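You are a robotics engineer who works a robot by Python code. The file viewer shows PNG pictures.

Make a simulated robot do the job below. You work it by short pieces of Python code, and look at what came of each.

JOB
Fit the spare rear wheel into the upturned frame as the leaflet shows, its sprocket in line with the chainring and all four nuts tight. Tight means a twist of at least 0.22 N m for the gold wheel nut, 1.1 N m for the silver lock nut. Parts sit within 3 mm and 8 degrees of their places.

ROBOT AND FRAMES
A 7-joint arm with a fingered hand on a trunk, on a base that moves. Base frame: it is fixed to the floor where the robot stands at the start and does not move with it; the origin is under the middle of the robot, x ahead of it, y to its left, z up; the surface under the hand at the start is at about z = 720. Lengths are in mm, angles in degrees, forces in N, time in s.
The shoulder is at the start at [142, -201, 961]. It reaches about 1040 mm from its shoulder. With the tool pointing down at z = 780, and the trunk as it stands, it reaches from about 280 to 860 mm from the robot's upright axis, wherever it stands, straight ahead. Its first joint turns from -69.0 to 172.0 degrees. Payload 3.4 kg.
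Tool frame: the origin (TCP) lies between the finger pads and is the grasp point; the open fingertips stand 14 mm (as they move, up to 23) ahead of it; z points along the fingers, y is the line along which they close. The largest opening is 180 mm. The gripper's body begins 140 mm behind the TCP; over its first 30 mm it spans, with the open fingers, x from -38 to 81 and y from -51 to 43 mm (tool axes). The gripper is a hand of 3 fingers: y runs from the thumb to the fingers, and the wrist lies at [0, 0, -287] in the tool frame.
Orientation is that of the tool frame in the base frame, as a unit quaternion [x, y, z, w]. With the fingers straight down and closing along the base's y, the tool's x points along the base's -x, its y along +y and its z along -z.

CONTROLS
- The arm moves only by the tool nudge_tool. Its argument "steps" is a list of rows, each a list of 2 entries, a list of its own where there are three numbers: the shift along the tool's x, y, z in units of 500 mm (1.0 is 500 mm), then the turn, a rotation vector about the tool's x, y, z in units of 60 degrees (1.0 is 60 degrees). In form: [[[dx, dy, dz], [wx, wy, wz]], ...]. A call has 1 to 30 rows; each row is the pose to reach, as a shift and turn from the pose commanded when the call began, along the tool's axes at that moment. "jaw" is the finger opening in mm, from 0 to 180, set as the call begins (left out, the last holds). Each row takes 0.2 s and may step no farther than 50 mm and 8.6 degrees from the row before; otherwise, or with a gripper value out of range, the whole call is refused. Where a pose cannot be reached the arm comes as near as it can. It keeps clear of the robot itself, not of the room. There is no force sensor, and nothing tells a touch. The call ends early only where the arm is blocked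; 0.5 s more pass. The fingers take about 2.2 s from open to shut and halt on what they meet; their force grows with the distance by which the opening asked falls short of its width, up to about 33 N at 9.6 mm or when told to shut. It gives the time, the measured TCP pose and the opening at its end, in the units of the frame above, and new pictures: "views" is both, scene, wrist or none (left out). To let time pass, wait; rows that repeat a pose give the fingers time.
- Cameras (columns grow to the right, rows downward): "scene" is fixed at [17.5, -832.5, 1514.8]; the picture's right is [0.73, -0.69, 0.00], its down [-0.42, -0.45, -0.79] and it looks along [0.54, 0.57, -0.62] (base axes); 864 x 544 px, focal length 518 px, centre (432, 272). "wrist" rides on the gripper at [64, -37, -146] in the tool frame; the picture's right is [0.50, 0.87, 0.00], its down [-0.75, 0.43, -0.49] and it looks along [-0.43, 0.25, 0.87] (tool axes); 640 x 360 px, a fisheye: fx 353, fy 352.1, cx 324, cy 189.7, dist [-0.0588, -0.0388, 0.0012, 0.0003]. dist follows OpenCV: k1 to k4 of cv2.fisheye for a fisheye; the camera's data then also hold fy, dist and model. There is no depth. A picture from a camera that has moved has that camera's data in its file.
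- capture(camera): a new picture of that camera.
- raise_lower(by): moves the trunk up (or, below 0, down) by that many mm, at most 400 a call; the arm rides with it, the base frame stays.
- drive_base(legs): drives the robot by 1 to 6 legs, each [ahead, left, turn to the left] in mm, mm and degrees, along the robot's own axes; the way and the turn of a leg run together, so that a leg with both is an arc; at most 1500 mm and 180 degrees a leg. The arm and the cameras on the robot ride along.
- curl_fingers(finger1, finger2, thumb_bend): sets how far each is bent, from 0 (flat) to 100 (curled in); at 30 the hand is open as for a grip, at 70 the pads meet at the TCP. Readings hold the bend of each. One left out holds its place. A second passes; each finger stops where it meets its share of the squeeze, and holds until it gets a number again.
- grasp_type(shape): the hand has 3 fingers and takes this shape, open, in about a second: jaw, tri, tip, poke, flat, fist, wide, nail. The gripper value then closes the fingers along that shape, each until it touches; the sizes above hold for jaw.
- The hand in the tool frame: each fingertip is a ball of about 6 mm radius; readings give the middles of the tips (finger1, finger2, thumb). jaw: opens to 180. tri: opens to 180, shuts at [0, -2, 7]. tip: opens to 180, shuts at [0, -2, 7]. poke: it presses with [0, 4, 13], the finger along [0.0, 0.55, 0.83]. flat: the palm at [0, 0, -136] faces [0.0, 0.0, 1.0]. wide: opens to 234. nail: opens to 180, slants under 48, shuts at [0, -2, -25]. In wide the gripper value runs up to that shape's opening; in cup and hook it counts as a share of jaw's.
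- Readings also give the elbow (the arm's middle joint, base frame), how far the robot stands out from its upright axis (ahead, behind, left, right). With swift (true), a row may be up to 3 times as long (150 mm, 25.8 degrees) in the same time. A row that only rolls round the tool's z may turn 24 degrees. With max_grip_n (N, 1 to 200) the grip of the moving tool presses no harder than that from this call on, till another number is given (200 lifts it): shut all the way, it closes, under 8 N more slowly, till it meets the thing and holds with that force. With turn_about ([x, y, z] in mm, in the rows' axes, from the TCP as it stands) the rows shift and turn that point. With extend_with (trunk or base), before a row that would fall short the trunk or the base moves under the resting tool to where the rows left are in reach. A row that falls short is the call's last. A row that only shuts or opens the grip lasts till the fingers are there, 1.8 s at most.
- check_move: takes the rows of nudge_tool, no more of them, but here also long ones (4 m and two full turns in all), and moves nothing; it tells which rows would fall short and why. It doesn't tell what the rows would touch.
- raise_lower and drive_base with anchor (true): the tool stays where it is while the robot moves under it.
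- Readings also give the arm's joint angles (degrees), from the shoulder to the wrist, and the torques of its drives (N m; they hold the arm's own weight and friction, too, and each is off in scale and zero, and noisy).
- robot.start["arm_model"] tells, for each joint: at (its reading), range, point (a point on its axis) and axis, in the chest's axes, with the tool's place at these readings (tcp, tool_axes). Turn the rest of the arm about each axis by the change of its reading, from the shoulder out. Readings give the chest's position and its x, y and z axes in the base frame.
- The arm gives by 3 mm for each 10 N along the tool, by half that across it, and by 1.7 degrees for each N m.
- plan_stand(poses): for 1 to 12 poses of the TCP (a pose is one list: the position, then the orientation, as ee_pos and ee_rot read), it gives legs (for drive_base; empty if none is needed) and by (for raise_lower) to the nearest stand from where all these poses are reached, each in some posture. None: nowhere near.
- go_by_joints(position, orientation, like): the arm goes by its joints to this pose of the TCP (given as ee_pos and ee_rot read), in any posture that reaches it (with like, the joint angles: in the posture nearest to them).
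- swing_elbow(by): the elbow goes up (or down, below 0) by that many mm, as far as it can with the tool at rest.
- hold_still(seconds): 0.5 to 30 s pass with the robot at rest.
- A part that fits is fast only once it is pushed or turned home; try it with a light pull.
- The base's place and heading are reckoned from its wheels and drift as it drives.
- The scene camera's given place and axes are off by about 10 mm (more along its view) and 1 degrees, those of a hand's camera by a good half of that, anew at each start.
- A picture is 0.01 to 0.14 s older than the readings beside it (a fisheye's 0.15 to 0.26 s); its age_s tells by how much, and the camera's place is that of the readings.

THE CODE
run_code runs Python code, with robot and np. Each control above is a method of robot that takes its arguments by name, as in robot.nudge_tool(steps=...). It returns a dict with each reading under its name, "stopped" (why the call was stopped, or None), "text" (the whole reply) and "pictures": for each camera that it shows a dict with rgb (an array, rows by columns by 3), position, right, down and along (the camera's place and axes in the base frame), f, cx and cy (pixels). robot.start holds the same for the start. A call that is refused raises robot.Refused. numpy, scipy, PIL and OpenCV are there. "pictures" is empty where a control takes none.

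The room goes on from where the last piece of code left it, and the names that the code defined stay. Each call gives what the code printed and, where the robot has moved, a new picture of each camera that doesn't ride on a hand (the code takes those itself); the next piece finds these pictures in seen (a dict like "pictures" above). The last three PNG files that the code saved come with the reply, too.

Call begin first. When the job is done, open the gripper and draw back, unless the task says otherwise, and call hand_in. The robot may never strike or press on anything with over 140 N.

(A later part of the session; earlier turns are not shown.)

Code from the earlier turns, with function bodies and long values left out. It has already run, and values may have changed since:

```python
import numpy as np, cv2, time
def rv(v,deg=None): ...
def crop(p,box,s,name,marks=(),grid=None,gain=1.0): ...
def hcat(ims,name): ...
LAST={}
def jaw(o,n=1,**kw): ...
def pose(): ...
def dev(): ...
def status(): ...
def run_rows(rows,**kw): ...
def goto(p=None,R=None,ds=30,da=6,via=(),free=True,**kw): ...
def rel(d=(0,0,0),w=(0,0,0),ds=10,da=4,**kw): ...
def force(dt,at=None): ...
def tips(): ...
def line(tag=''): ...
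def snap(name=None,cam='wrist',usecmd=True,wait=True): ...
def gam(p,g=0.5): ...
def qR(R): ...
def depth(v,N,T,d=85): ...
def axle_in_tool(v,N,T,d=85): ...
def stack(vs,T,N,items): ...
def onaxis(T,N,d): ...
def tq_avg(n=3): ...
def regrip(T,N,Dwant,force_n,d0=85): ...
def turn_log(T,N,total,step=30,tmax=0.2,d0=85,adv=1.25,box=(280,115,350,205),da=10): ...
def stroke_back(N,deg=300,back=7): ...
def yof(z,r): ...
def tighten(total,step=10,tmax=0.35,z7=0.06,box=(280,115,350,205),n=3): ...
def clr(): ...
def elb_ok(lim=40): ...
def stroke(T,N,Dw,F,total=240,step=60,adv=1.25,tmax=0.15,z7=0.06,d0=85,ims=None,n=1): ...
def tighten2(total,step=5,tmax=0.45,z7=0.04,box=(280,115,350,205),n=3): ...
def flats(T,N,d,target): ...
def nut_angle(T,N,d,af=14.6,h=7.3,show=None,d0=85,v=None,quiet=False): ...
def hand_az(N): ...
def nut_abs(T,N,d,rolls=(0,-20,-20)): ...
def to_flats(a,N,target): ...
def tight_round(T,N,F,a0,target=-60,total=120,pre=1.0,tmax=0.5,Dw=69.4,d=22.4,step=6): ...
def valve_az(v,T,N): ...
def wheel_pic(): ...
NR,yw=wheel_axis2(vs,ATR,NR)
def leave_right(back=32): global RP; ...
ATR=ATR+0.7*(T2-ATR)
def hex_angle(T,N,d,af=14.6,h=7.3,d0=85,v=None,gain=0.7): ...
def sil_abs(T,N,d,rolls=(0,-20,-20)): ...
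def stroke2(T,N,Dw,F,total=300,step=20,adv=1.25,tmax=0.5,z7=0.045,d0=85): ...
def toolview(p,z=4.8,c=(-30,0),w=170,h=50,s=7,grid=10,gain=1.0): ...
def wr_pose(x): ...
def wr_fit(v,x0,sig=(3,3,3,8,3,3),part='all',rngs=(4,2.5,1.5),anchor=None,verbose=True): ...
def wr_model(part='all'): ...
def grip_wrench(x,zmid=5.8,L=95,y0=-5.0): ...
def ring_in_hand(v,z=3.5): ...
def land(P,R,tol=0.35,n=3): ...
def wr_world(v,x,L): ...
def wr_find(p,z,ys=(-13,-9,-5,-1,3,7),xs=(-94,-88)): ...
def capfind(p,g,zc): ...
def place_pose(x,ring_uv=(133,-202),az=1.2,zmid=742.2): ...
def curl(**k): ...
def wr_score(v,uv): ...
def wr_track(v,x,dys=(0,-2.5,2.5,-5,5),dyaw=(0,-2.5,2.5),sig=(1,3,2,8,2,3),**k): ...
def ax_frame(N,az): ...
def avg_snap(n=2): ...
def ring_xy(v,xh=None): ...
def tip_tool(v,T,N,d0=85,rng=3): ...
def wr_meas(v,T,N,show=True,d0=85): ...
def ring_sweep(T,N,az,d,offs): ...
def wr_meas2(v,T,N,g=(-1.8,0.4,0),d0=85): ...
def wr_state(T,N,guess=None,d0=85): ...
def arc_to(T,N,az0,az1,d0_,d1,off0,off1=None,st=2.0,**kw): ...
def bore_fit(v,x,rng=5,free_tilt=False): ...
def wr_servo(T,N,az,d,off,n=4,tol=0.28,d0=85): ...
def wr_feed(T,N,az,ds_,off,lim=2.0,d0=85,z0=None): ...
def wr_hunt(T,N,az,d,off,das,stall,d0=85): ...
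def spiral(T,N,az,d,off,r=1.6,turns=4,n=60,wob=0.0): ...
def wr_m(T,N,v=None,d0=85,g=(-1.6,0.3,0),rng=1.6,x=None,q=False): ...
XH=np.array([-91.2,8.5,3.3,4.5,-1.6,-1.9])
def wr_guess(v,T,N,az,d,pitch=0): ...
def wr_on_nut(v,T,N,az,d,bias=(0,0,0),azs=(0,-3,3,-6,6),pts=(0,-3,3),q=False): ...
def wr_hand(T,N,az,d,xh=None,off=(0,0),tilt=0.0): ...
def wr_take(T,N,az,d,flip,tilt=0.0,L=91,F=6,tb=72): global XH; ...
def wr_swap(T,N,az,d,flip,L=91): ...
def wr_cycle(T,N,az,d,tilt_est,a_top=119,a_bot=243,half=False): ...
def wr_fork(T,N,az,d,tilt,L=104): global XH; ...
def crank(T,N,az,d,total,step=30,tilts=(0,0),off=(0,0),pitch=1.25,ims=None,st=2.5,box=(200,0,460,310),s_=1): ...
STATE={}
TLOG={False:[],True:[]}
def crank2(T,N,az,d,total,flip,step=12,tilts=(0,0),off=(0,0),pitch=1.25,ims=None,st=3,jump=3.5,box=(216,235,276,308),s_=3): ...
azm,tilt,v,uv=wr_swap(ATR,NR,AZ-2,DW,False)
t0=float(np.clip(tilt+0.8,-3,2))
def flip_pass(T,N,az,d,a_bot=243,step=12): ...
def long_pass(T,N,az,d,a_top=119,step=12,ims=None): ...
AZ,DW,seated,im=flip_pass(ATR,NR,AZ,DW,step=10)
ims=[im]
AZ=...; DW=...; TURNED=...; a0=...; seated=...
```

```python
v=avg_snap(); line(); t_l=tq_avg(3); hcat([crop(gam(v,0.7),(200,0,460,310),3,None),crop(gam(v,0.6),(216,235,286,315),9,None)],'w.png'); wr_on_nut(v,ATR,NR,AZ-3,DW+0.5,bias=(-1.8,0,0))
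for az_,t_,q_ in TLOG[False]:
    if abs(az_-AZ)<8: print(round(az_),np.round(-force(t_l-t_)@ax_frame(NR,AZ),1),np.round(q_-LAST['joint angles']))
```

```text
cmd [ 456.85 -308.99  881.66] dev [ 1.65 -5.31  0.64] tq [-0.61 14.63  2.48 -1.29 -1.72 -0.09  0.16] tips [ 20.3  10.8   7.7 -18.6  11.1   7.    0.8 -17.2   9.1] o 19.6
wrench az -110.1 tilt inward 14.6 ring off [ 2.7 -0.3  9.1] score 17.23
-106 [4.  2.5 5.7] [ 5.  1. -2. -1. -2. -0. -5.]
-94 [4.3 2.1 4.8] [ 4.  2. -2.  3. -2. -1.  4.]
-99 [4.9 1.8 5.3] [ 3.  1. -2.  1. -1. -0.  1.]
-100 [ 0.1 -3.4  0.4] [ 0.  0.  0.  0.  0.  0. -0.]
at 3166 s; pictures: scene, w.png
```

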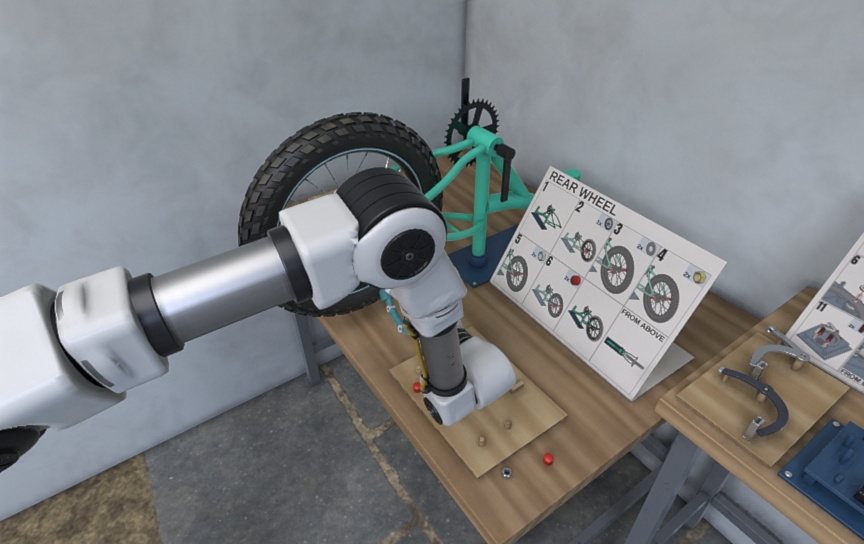

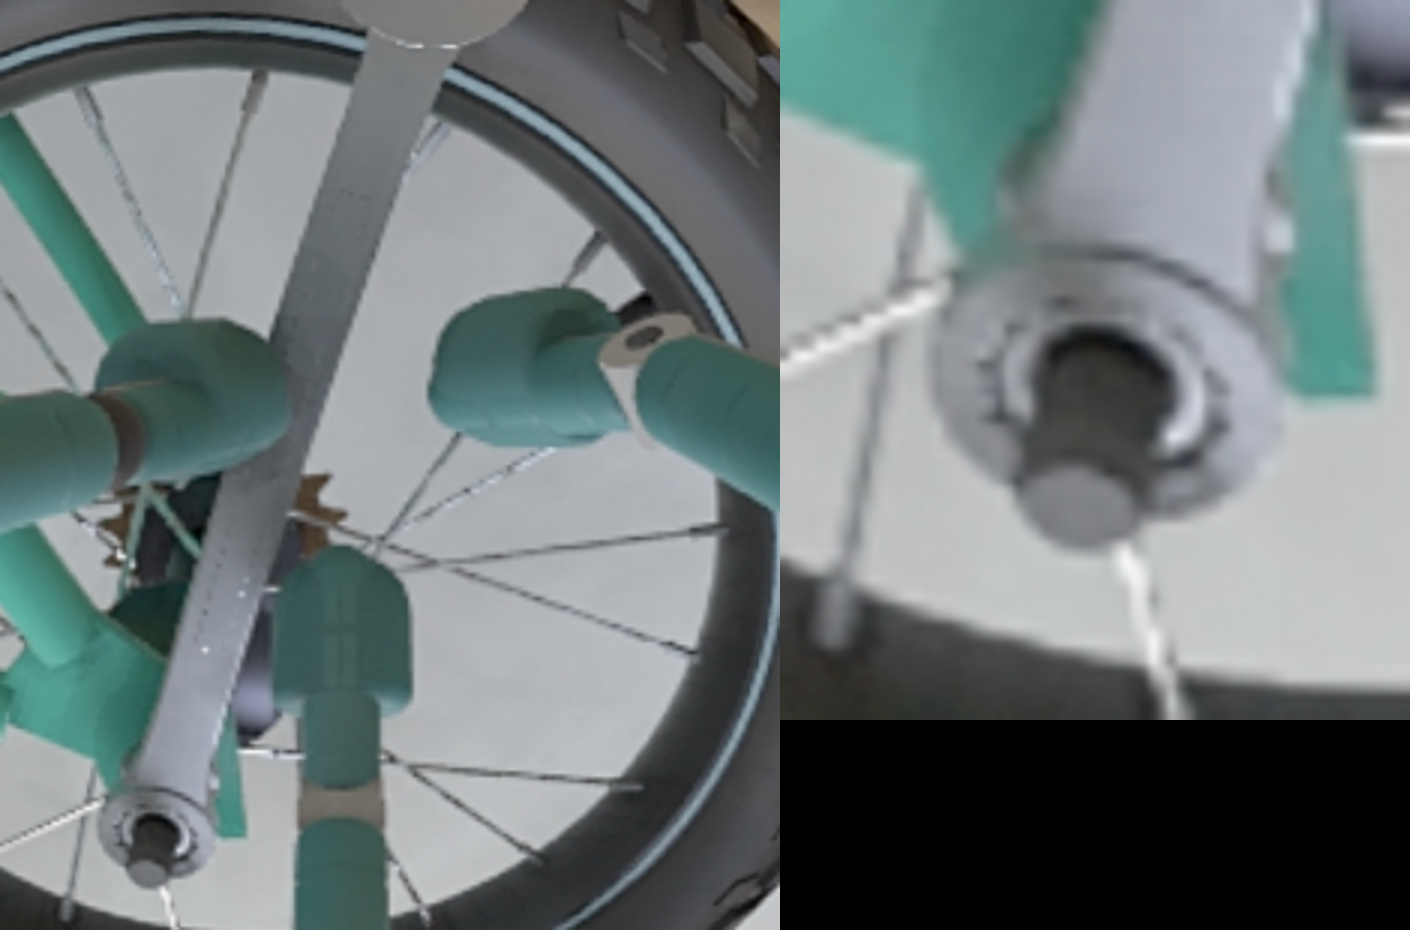

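```python
run_rows([wr_hand(ATR,NR,a,DW,off=(-1,0),tilt=-2.5) for a in np.linspace(AZ-2,-116,6)]); jaw(62,1,max_grip_n=8); rel(NR*25,ds=6); DW=13.3
xh=np.array([-91,-4.5,4.3,0,0,0.]); goto(*wr_hand(ATR,NR,-115,DW-25,xh),ds=5,free=False); v=avg_snap(3); azm,tilt,C,Wm,uv=wr_on_nut(v,ATR,NR,-115,DW,bias=(-1.8,0,0))
hcat([crop(gam(v,0.7),(200,0,460,310),3,None,marks=list(uv)),crop(gam(v,0.6),(210,205,280,285),9,None)],'w.png'); status()
```

```text
wrench az -113.8 tilt inward -2.5 ring off [-2.7  0.8 12.6] score 22.43
t 3171.7 pos [ 467.1 -334.5  883.8] z [ 0.22  0.98 -0.  ] y [-0.88  0.2  -0.43] dev [-0.01 -1.41 -1.36] [-0.04 -0.18  0.12] open 63.0 q [32.8, 100.6, -120.8, 86.9, 85.1, 93.3, -103.4] elbow [235.0, -555.2, 1215.5]
at 3172 s; pictures: scene, w.png
```

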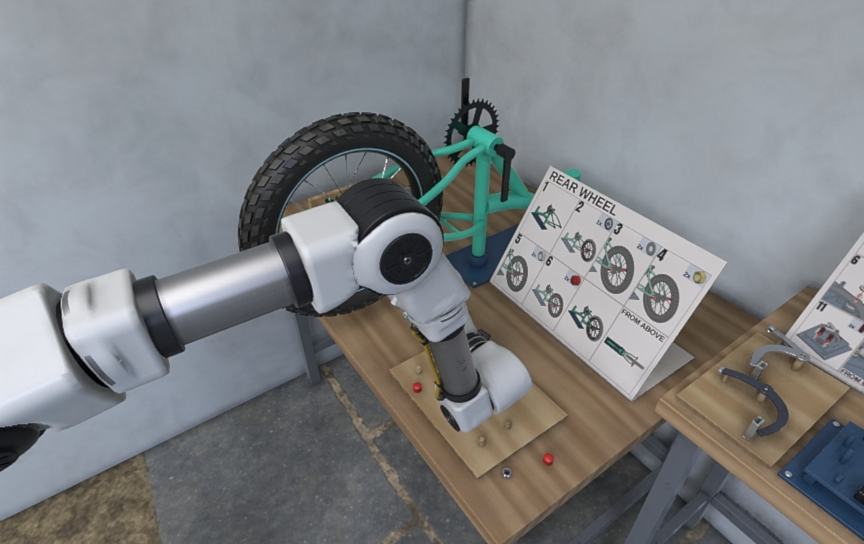

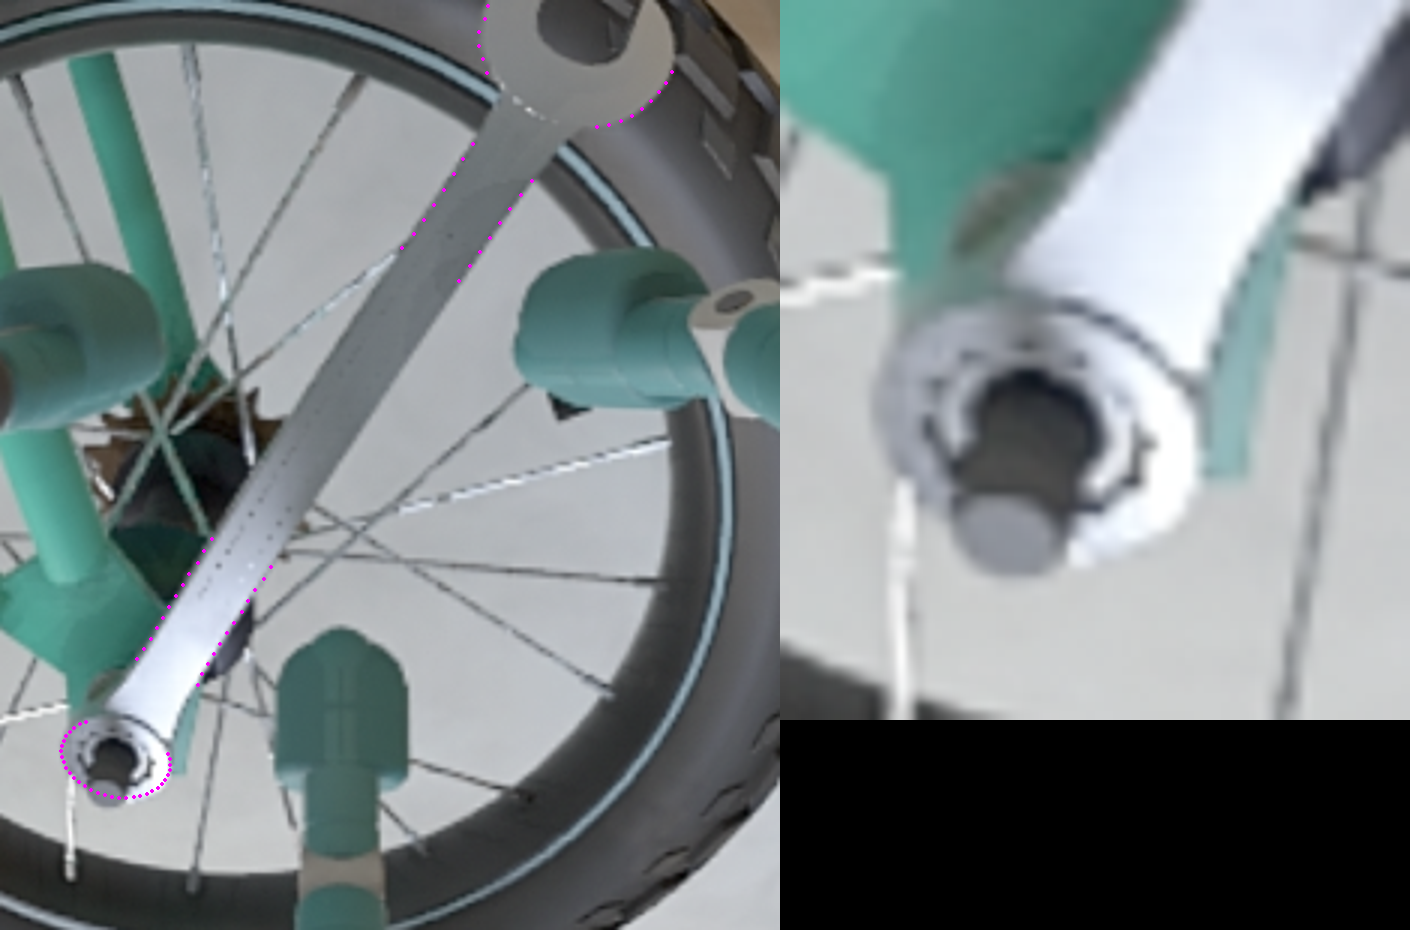

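```python
import inspect
status(); line()
print(STATE, XH)
v=avg_snap()
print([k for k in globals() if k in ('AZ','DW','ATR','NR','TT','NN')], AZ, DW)
azm,tilt,C,Wm,uv=wr_on_nut(v,ATR,NR,AZ,DW,bias=(-1.8,0,0))
crop(gam(v,0.7),(0,0,640,360),2,'w.png',marks=list(uv[::3]))
s=snap(cam='scene'); crop(s,(0,0,864,544),1.5,'s.png')
```

```text
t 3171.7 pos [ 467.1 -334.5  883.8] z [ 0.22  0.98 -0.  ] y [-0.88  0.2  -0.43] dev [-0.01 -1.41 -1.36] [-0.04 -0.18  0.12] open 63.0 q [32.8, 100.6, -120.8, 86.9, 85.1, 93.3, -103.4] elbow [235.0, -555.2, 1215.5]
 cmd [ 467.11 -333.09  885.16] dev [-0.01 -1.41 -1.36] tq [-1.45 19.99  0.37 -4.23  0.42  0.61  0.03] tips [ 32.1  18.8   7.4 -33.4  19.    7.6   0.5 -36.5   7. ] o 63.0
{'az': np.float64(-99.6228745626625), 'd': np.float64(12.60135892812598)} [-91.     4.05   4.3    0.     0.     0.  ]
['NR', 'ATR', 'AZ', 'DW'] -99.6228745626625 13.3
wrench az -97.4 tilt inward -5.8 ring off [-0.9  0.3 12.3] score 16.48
at 3172 s; pictures: w.png, s.png
```

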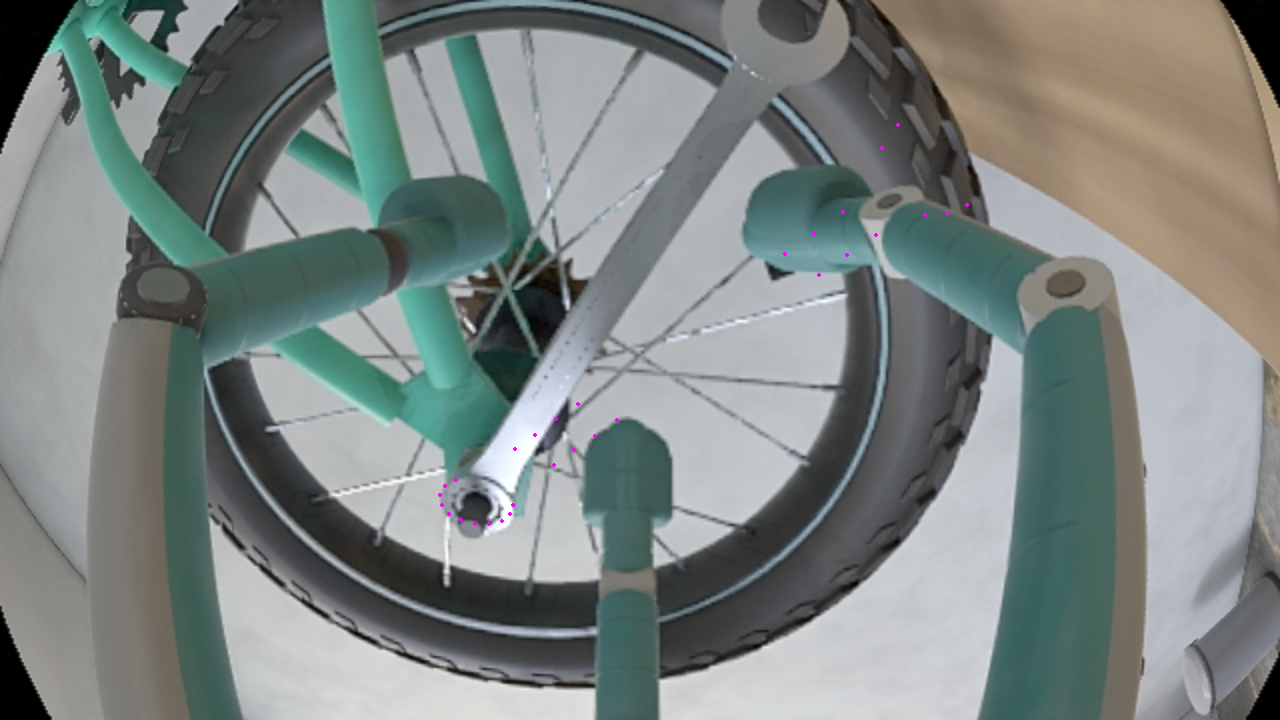

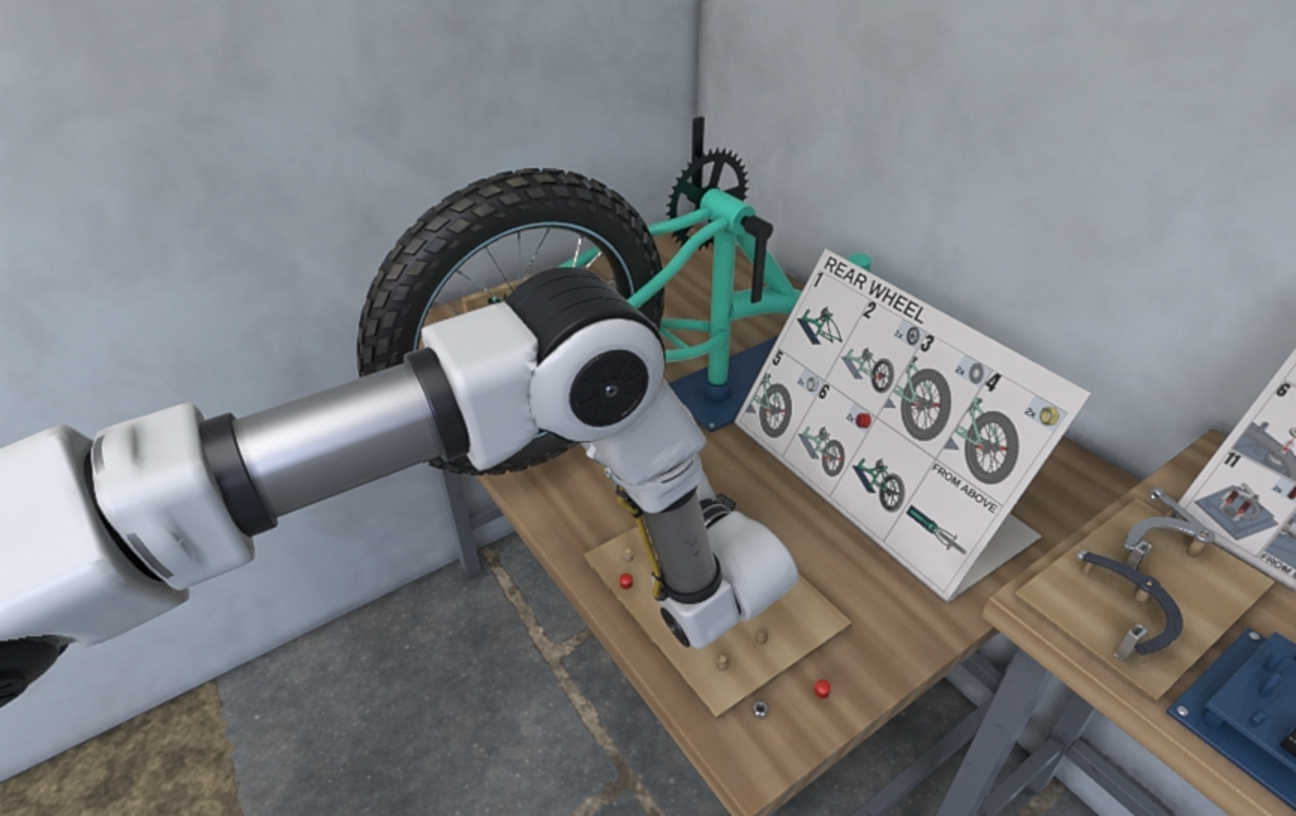

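```python
AZ=-113.8; DW=12.9
azm,tilt,C,Wm,uv=wr_on_nut(v,ATR,NR,AZ,DW,bias=(-1.8,0,0))
im1=crop(gam(v,0.7),(180,0,460,310),2,None,marks=list(uv[::3]))
def wr_turn(T,N,az,d,flip,L=91,sgn=-1,back=25):
    xh=np.array([(1 if flip else -1)*L,-4.5,4.3,0,0,180. if flip else 0.]); P,R=wr_hand(T,N,az,d-back,xh); Pc,Rc=pose()
    run_rows([(Pc+(P-Pc)*t,R@rv([0,0,-sgn*180*(1-t)])) for t in np.arange(0,25)/24]); jaw(46); v=avg_snap(); elb_ok()
    azm,tilt,C,Wm,uv=wr_on_nut(v,T,N,az,d,bias=(-1.8,0,0)); return azm,tilt,v,uv
# clearance check of the flipped hand over the table
for L in (104,120,130):
    P,R=wr_hand(ATR,NR,AZ,DW,np.array([L,-5,4,0,0,180.])); print(L,np.round(P,1),np.round(R[:,0],2), 'body low z', np.round(min((P+R@[x,y,z])[2] for x in (-38,81) for y in (-51,43) for z in (-140,-170)),0), 'fingers low',np.round(min((P+R@[x,y,z])[2] for x,y,z in ((-90,55,-60),(90,55,-60),(0,-103,-60))),0))
print(np.round(ATR,1))
hcat([im1],'w.png')
```

```text
wrench az -114.0 tilt inward -3.1 ring off [-2.8  0.8 12.7] score 22.62
104 [ 484.5 -311.5  876.4] [-0.39  0.09  0.91] body low z 821.0 fingers low 816.0
120 [ 490.8 -313.   861.7] [-0.39  0.09  0.91] body low z 806.0 fingers low 802.0
130 [ 494.7 -313.9  852.6] [-0.39  0.09  0.91] body low z 797.0 fingers low 792.0
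[ 437.2 -309.8  969.5]
at 3172 s; pictures: w.png
```

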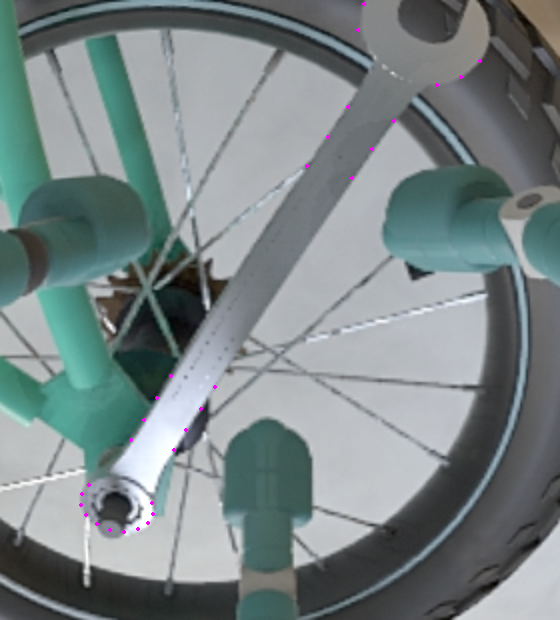

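```python
AZ=-114.0
azm,tilt,v,uv=wr_turn(ATR,NR,AZ,DW,True,L=118,sgn=1)
status()
crop(gam(v,0.7),(0,0,640,360),2,'w.png',marks=list(uv[::3]))
```

```text
wrench az -112.7 tilt inward -7.8 ring off [-10.4   0.7  12.8] score 14.52
t 3179.8 pos [ 484.8 -339.4  862.5] z [ 0.22  0.98 -0.  ] y [ 0.89 -0.2   0.41] dev [ 0.5  -1.96 -1.07] [ 0.02 -0.05  0.21] open 45.6 q [25.7, 94.8, -118.1, 79.3, 89.3, 97.3, 80.6] elbow [243.3, -532.4, 1184.6]
at 3180 s; pictures: scene, w.png
```

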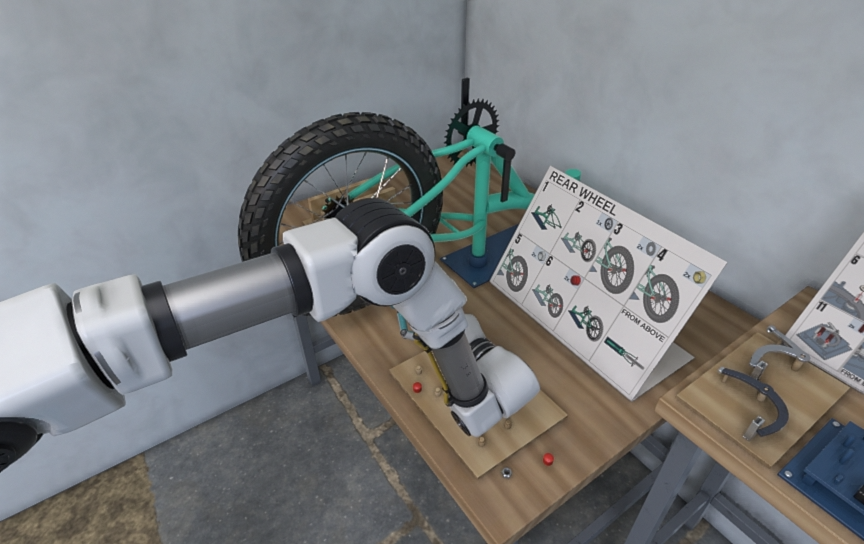

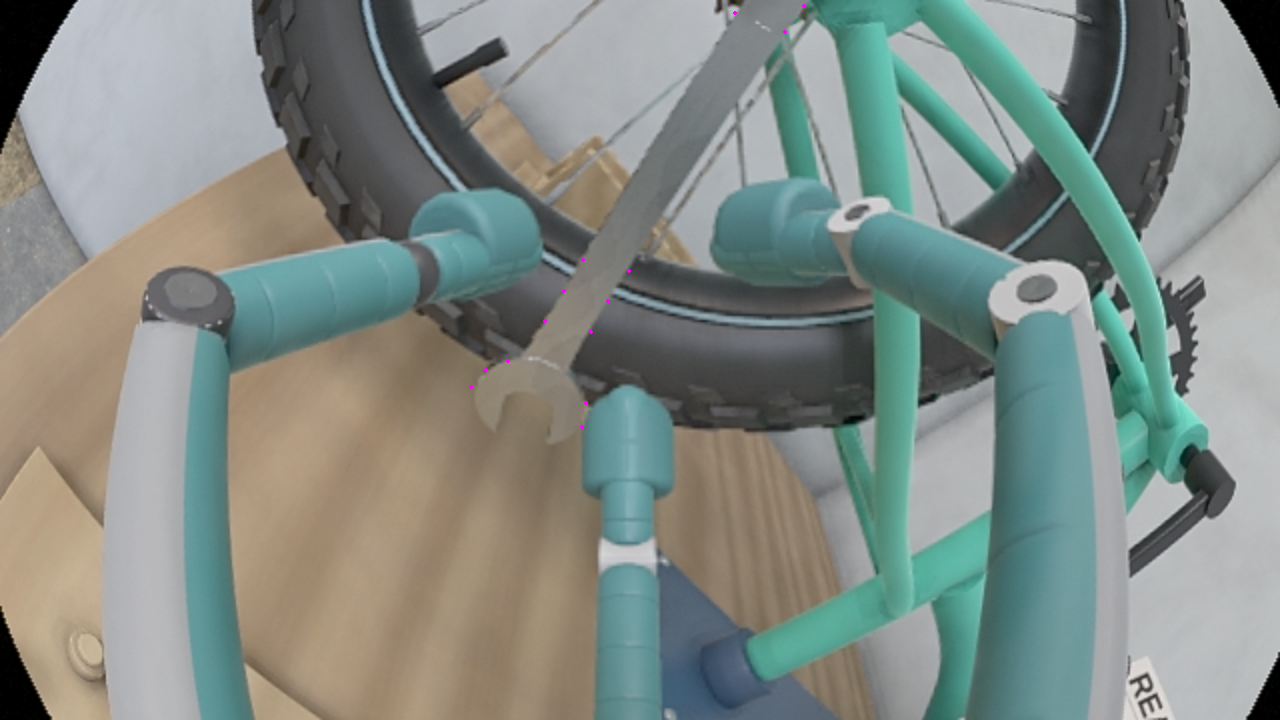

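```python
AZ=-114.0; LL=118; TL_=-3.0
wr_fork(ATR,NR,AZ,DW,TL_,L=LL); line(); print(XH)
# baseline a few degrees behind, approached in the pushing direction
def pose_az(a): return wr_hand(ATR,NR,a,DW,XH,(0,0),TL_)
run_rows([pose_az(AZ-1.5)]); run_rows([pose_az(AZ-0.7)]); B0=tq_avg(4); line(); TIP0=tips().copy()
PL=[]
def push_step(a,show=True):
    run_rows([pose_az(a)]); t=tq_avg(3); W=ax_frame(NR,a); F=-force(t-B0); tp=tips(); Ft=F@W[:,1]
    PL.append((a,Ft,tp[:2,1].copy()))
    print('az %.1f Ft %.1f N (r %.1f ax %.1f) torque %.2f  fingers y %s x %s thumb %.1f dev %s'%(a,Ft,F@W[:,0],F@W[:,2],Ft*LL/1000,np.round(tp[:2,1],1),np.round(tp[:2,0],1),tp[2,1],np.round(W.T@dev(),1)))
    return Ft
for a in AZ+np.array([0.5,2,3.5,5,6.5,8]):
    if push_step(a)>7: break
v=avg_snap(); crop(gam(v,0.7),(0,0,640,360),2,'w.png')
```

```text
cmd [ 488.86 -318.86  864.1 ] dev [ 0.84 -2.04 -1.7 ] tq [-0.73 22.05  0.57 -4.57  0.46  0.67  0.03] tips [ 18.9  11.5   7.6 -20.1  10.8   7.3  -0.5 -22.3   7.3] o 34.0
[118.   1.   4.   0.   0. 180.]
 cmd [ 484.8  -317.93  862.24] dev [ 0.7  -0.97 -1.64] tq [-0.23 21.25  0.43 -4.54  0.44  0.69  0.02] tips [ 20.3  10.7   6.9 -20.1  10.8   7.3  -0.5 -22.3   7.3] o 33.9
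Traceback (most recent call last):
  File "code371", line 13, in <module>
    if push_step(a)>7: break
       ~~~~~~~~~^^^
  File "code371", line 10, in push_step
    print('az %.1f Ft %.1f N (r %.1f ax %.1f) torque %.2f  fingers y %s x %s thumb %.1f dev %s'%(a,Ft,F@W[:,0],F@W[:,2],Ft*LL/1000,np.round(tp[:2,1],1),np.round(tp[:2,0],1),tp[2,1],np.round(W.T@dev(),1)))
                                                                                                                                                                                              ~~~^~~~~~
ValueError: matmul: Input operand 1 has a mismatch in its core dimension 0, with gufunc signature (n?,k),(k,m?)->(n?,m?) (size 2 is different from 3)
at 3187 s; pictures: scene
```

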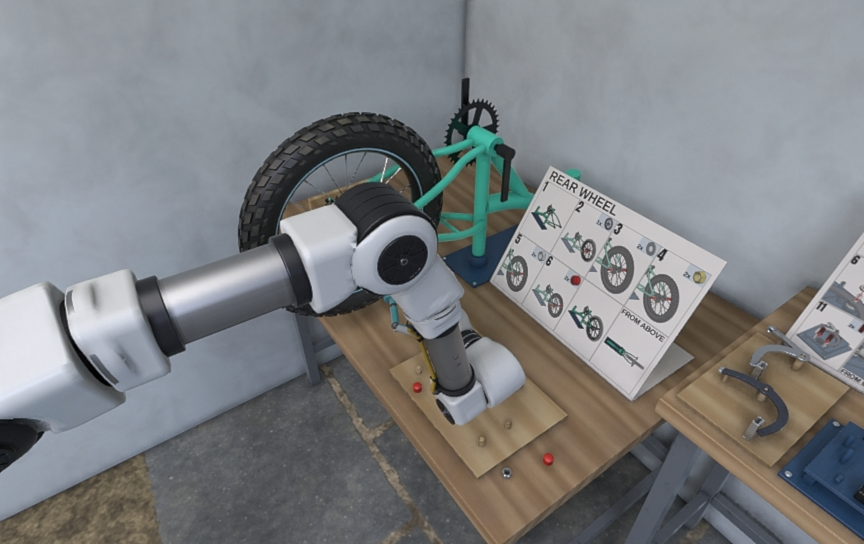

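```python
print(PL)
def push_step(a,show=True):
    run_rows([pose_az(a)]); t=tq_avg(3); W=ax_frame(NR,a); F=-force(t-B0); tp=tips(); Ft=F@W[:,1]
    PL.append((a,Ft,tp[:2,1].copy()))
    print('az %.1f Ft %.1f N (r %.1f ax %.1f) torque %.2f  fingers y %s x %s z %s thumb %.1f dev %s'%(a,Ft,F@W[:,0],F@W[:,2],Ft*LL/1000,np.round(tp[:2,1],1),np.round(tp[:2,0],1),np.round(tp[:2,2],1),tp[2,1],np.round(W.T@dev()[0],1)))
    return Ft
v=avg_snap(); im0=crop(gam(v,0.7),(200,0,460,260),2,None)
for a in AZ+np.array([1.5,2.5,3.5,4.5,5.5]):
    if push_step(a)>6: break
v=avg_snap(); im1=crop(gam(v,0.7),(200,0,460,260),2,None); hcat([im0,im1],'w.png')
```

```text
[(np.float64(-113.5), np.float64(0.14493570482430332), array([12.5, 10.8]))]
az -112.5 Ft 0.7 N (r -0.3 ax -0.6) torque 0.09  fingers y [12.5 10.8] x [ 19.6 -20.1] z [7.1 7.3] thumb -22.3 dev [-0.2  0.2 -1.1]
az -111.5 Ft 2.3 N (r -0.2 ax -0.5) torque 0.27  fingers y [12.5 12.2] x [ 19.6 -19.7] z [7.1 7.2] thumb -22.3 dev [ 1.7 -0.2 -1.1]
az -110.5 Ft 4.1 N (r 1.2 ax 1.2) torque 0.48  fingers y [10.9 12.2] x [ 19.9 -20. ] z [8.  7.6] thumb -22.3 dev [ 2.  -1.9 -1.2]
az -109.5 Ft 5.9 N (r 1.4 ax 0.3) torque 0.69  fingers y [11.  12.4] x [ 20.4 -19.4] z [7.7 7. ] thumb -22.3 dev [ 1.6 -2.5 -1.9]
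az -108.5 Ft 6.8 N (r 1.3 ax 0.8) torque 0.80  fingers y [12.5 11.8] x [ 20.9 -20. ] z [8.3 6.8] thumb -22.3 dev [ 3.5 -1.5 -1.1]
at 3197 s; pictures: scene, w.png
```

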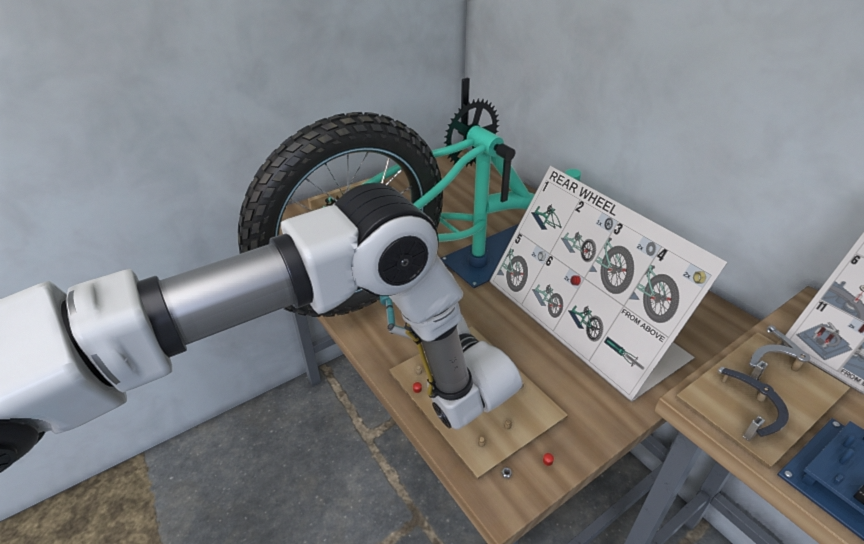

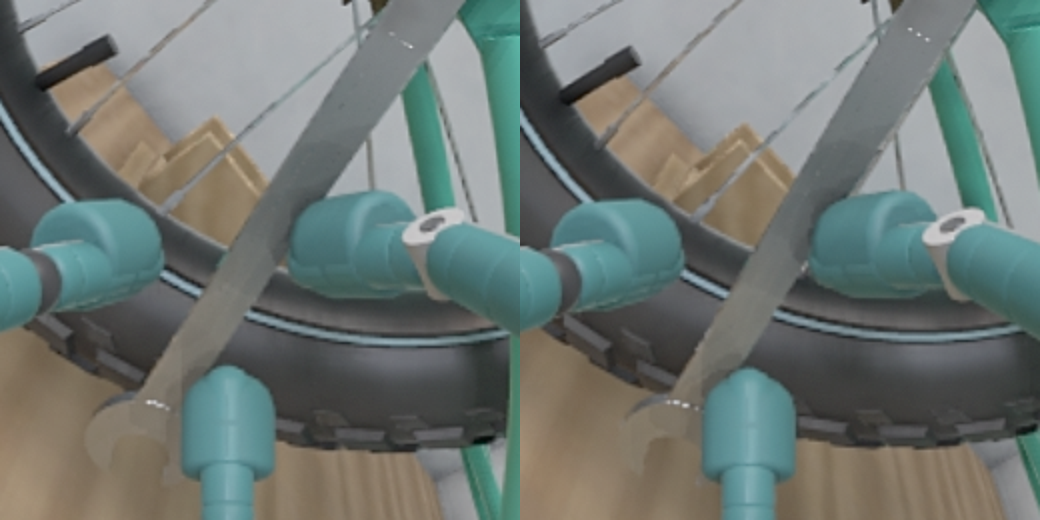

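```python
def push_step(a,show=True):
    run_rows([pose_az(a)]); t=tq_avg(3); W=ax_frame(NR,a); F=-force(t-B0); tp=tips(); Ft=F@W[:,1]
    PL.append((a,Ft,tp[:2,1].copy(),t))
    print('az %.1f Ft %.1f N (r %.1f ax %.1f) torque %.2f dtq %s fingers y %s z %s dev %s'%(a,Ft,F@W[:,0],F@W[:,2],Ft*LL/1000,np.round(t-B0,2),np.round(tp[:2,1],1),np.round(tp[:2,2],1),np.round(W.T@dev()[0],1)))
    return Ft
ims=[im1]
for a in AZ+np.array([6.5,7.5,8.5]):
    Ft=push_step(a); AP=a
    if Ft>10.5: break
v=avg_snap(); ims.append(crop(gam(v,0.7),(200,0,460,260),2,None)); hcat(ims,'w.png')
```

```text
az -107.5 Ft 7.3 N (r 1.4 ax 0.1) torque 0.86 dtq [-0.75 -4.44 -0.82  2.93 -2.03 -0.64  0.19] fingers y [12.2 12.2] z [6.5 7.4] dev [ 1.  -3.6 -1.2]
az -106.5 Ft 7.7 N (r 1.0 ax 0.3) torque 0.91 dtq [-0.43 -4.17 -0.59  3.28 -2.17 -0.51  0.16] fingers y [12.2 11.1] z [6.5 6.9] dev [ 2.  -4.4 -2.2]
az -105.5 Ft 8.6 N (r 0.6 ax -0.1) torque 1.02 dtq [-0.69 -4.75 -0.67  3.49 -2.42 -0.39  0.19] fingers y [12.2 12.4] z [6.5 6.8] dev [ 1.8 -2.8 -2.4]
at 3202 s; pictures: scene, w.png
```

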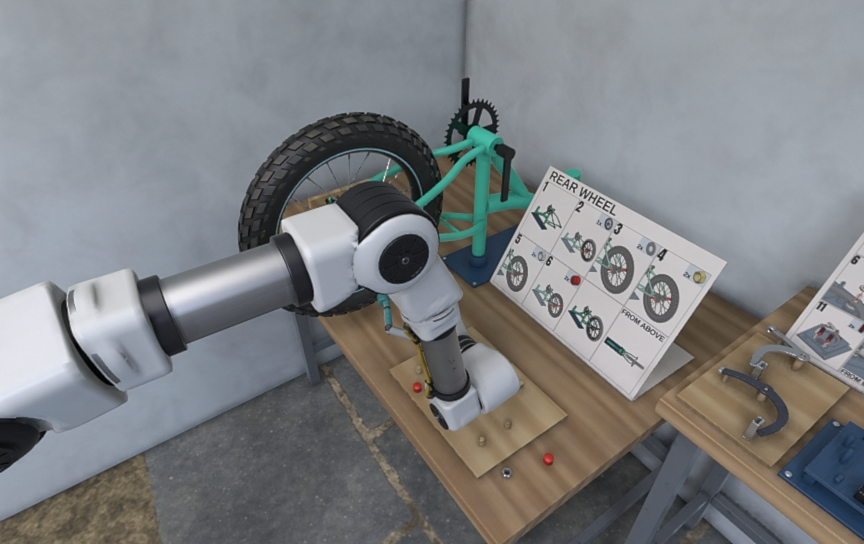

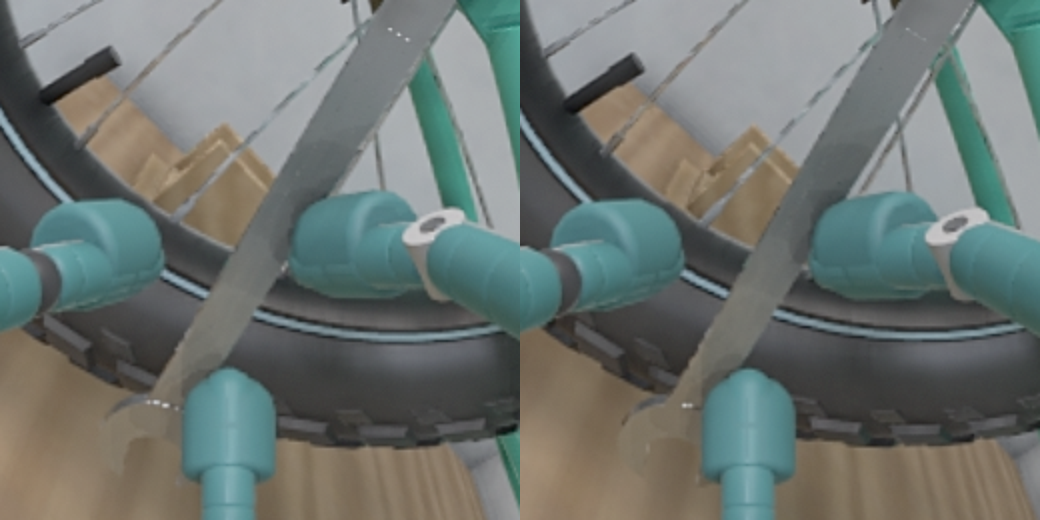

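```python
for a in AP+np.arange(1,9)*1.25:
    Ft=push_step(a); AP=a
    if Ft>12: break
v=avg_snap(); ims=[ims[-1],crop(gam(v,0.7),(200,0,460,260),2,None)]; hcat(ims,'w.png')
```

```text
az -104.2 Ft 8.9 N (r 0.6 ax -0.0) torque 1.05 dtq [-0.54 -4.5  -0.41  4.04 -2.48 -0.37  0.19] fingers y [12.2 12.4] z [6.5 6.8] dev [ 2.5 -3.1 -2.2]
az -103.0 Ft 9.8 N (r -0.1 ax 0.0) torque 1.16 dtq [-0.58 -4.42 -0.06  4.11 -2.77 -0.15  0.22] fingers y [12.2 12. ] z [6.5 6.6] dev [ 1.6 -3.6 -2.2]
az -101.8 Ft 10.1 N (r -1.0 ax -0.4) torque 1.20 dtq [-0.35 -4.64 -0.09  4.26 -2.83  0.16  0.19] fingers y [12.2 12. ] z [6.5 6.6] dev [ 2.  -2.9 -1. ]
az -100.5 Ft 11.0 N (r -0.6 ax -0.2) torque 1.30 dtq [-0.34 -4.63 -0.11  4.52 -3.11  0.05  0.24] fingers y [12.2 11.2] z [6.5 6.4] dev [ 0.7 -3.1 -2. ]
az -99.2 Ft 11.2 N (r -0.5 ax -0.1) torque 1.32 dtq [-0.47 -5.56 -0.12  4.35 -3.17  0.09  0.22] fingers y [12.2 11.2] z [6.5 6.4] dev [ 2.5 -4.1 -2. ]
az -98.0 Ft 11.9 N (r -0.3 ax -0.4) torque 1.40 dtq [-0.35 -4.91 -0.13  4.8  -3.34  0.08  0.21] fingers y [12.2 11.2] z [6.5 6.4] dev [ 1.2 -3.8 -3.4]
az -96.8 Ft 12.4 N (r -0.4 ax 0.5) torque 1.46 dtq [-0.14 -5.32  0.45  5.08 -3.55  0.16  0.22] fingers y [12.2 11.9] z [6.5 6.6] dev [ 1.8 -4.3 -1.8]
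at 3216 s; pictures: scene, w.png
```

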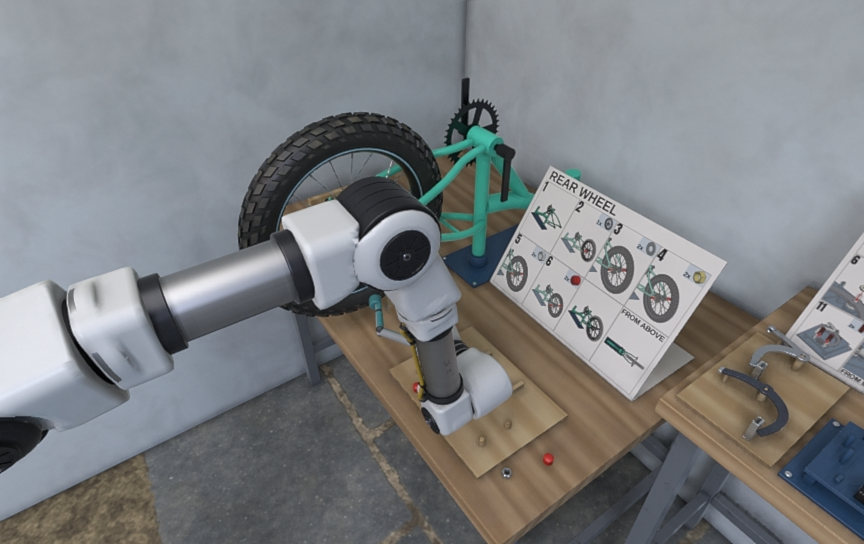

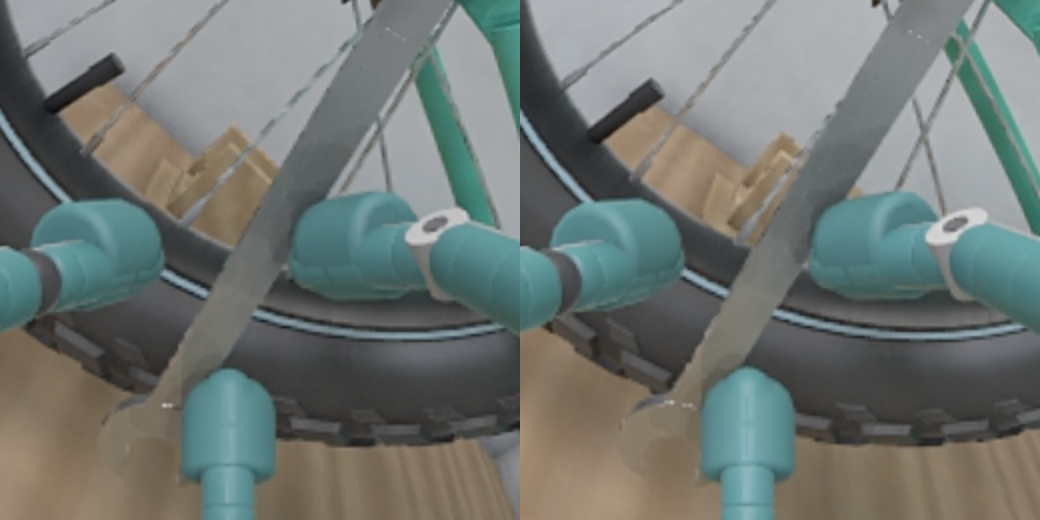

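```python
for a in AP+np.arange(1,4)*1.25:
    Ft=push_step(a); AP=a
    if Ft>13.2: break
ATOP=AP
run_rows([pose_az(AP-k) for k in (1.5,3,4.5,6,7.5,9,10.5,12)]); 
run_rows([pose_az(AP-11.2)]); t=tq_avg(3); print('unloaded',np.round(ax_frame(NR,AP-11).T@-force(t-B0),1),np.round(t-B0,2)); line()
v=avg_snap(); ims=[ims[-1],crop(gam(v,0.7),(200,0,460,260),2,None)]; hcat(ims,'w.png')
azm,tilt,C,Wm,uv=wr_on_nut(v,ATR,NR,AP-5,DW,bias=(-1.8,0,0))
```

```text
az -95.5 Ft 12.3 N (r 0.2 ax -0.7) torque 1.45 dtq [-0.69 -5.65 -0.13  5.12 -3.41  0.05  0.27] fingers y [12.2 11.9] z [6.5 6.6] dev [ 2.7 -4.6 -0.3]
az -94.2 Ft 13.1 N (r 0.8 ax -0.2) torque 1.54 dtq [-0.59 -5.75  0.11  5.57 -3.68 -0.06  0.27] fingers y [12.2 11.9] z [6.5 6.6] dev [ 1.9 -4.9 -1.3]
az -93.0 Ft 13.3 N (r 1.2 ax -1.6) torque 1.57 dtq [-1.04 -6.11 -0.64  5.48 -3.66 -0.11  0.3 ] fingers y [12.2 11.9] z [6.5 6.6] dev [ 1.9 -5.5 -1. ]
unloaded [-0.1  0.4 -0.7] [-0.06  0.15 -0.32  0.29 -0.07  0.02 -0.01]
 cmd [ 464.95 -313.39  855.24] dev [ 0.95 -2.41 -3.44] tq [-0.45 21.68  0.4  -4.16  0.35  0.71  0.03] tips [ 19.6  12.2   6.5 -19.9  11.    6.5  -0.5 -22.3   7.3] o 34.7
wrench az -104.1 tilt inward -0.4 ring off [ 3.8  0.7 12.5] score 13.99
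at 3225 s; pictures: scene, w.png
```

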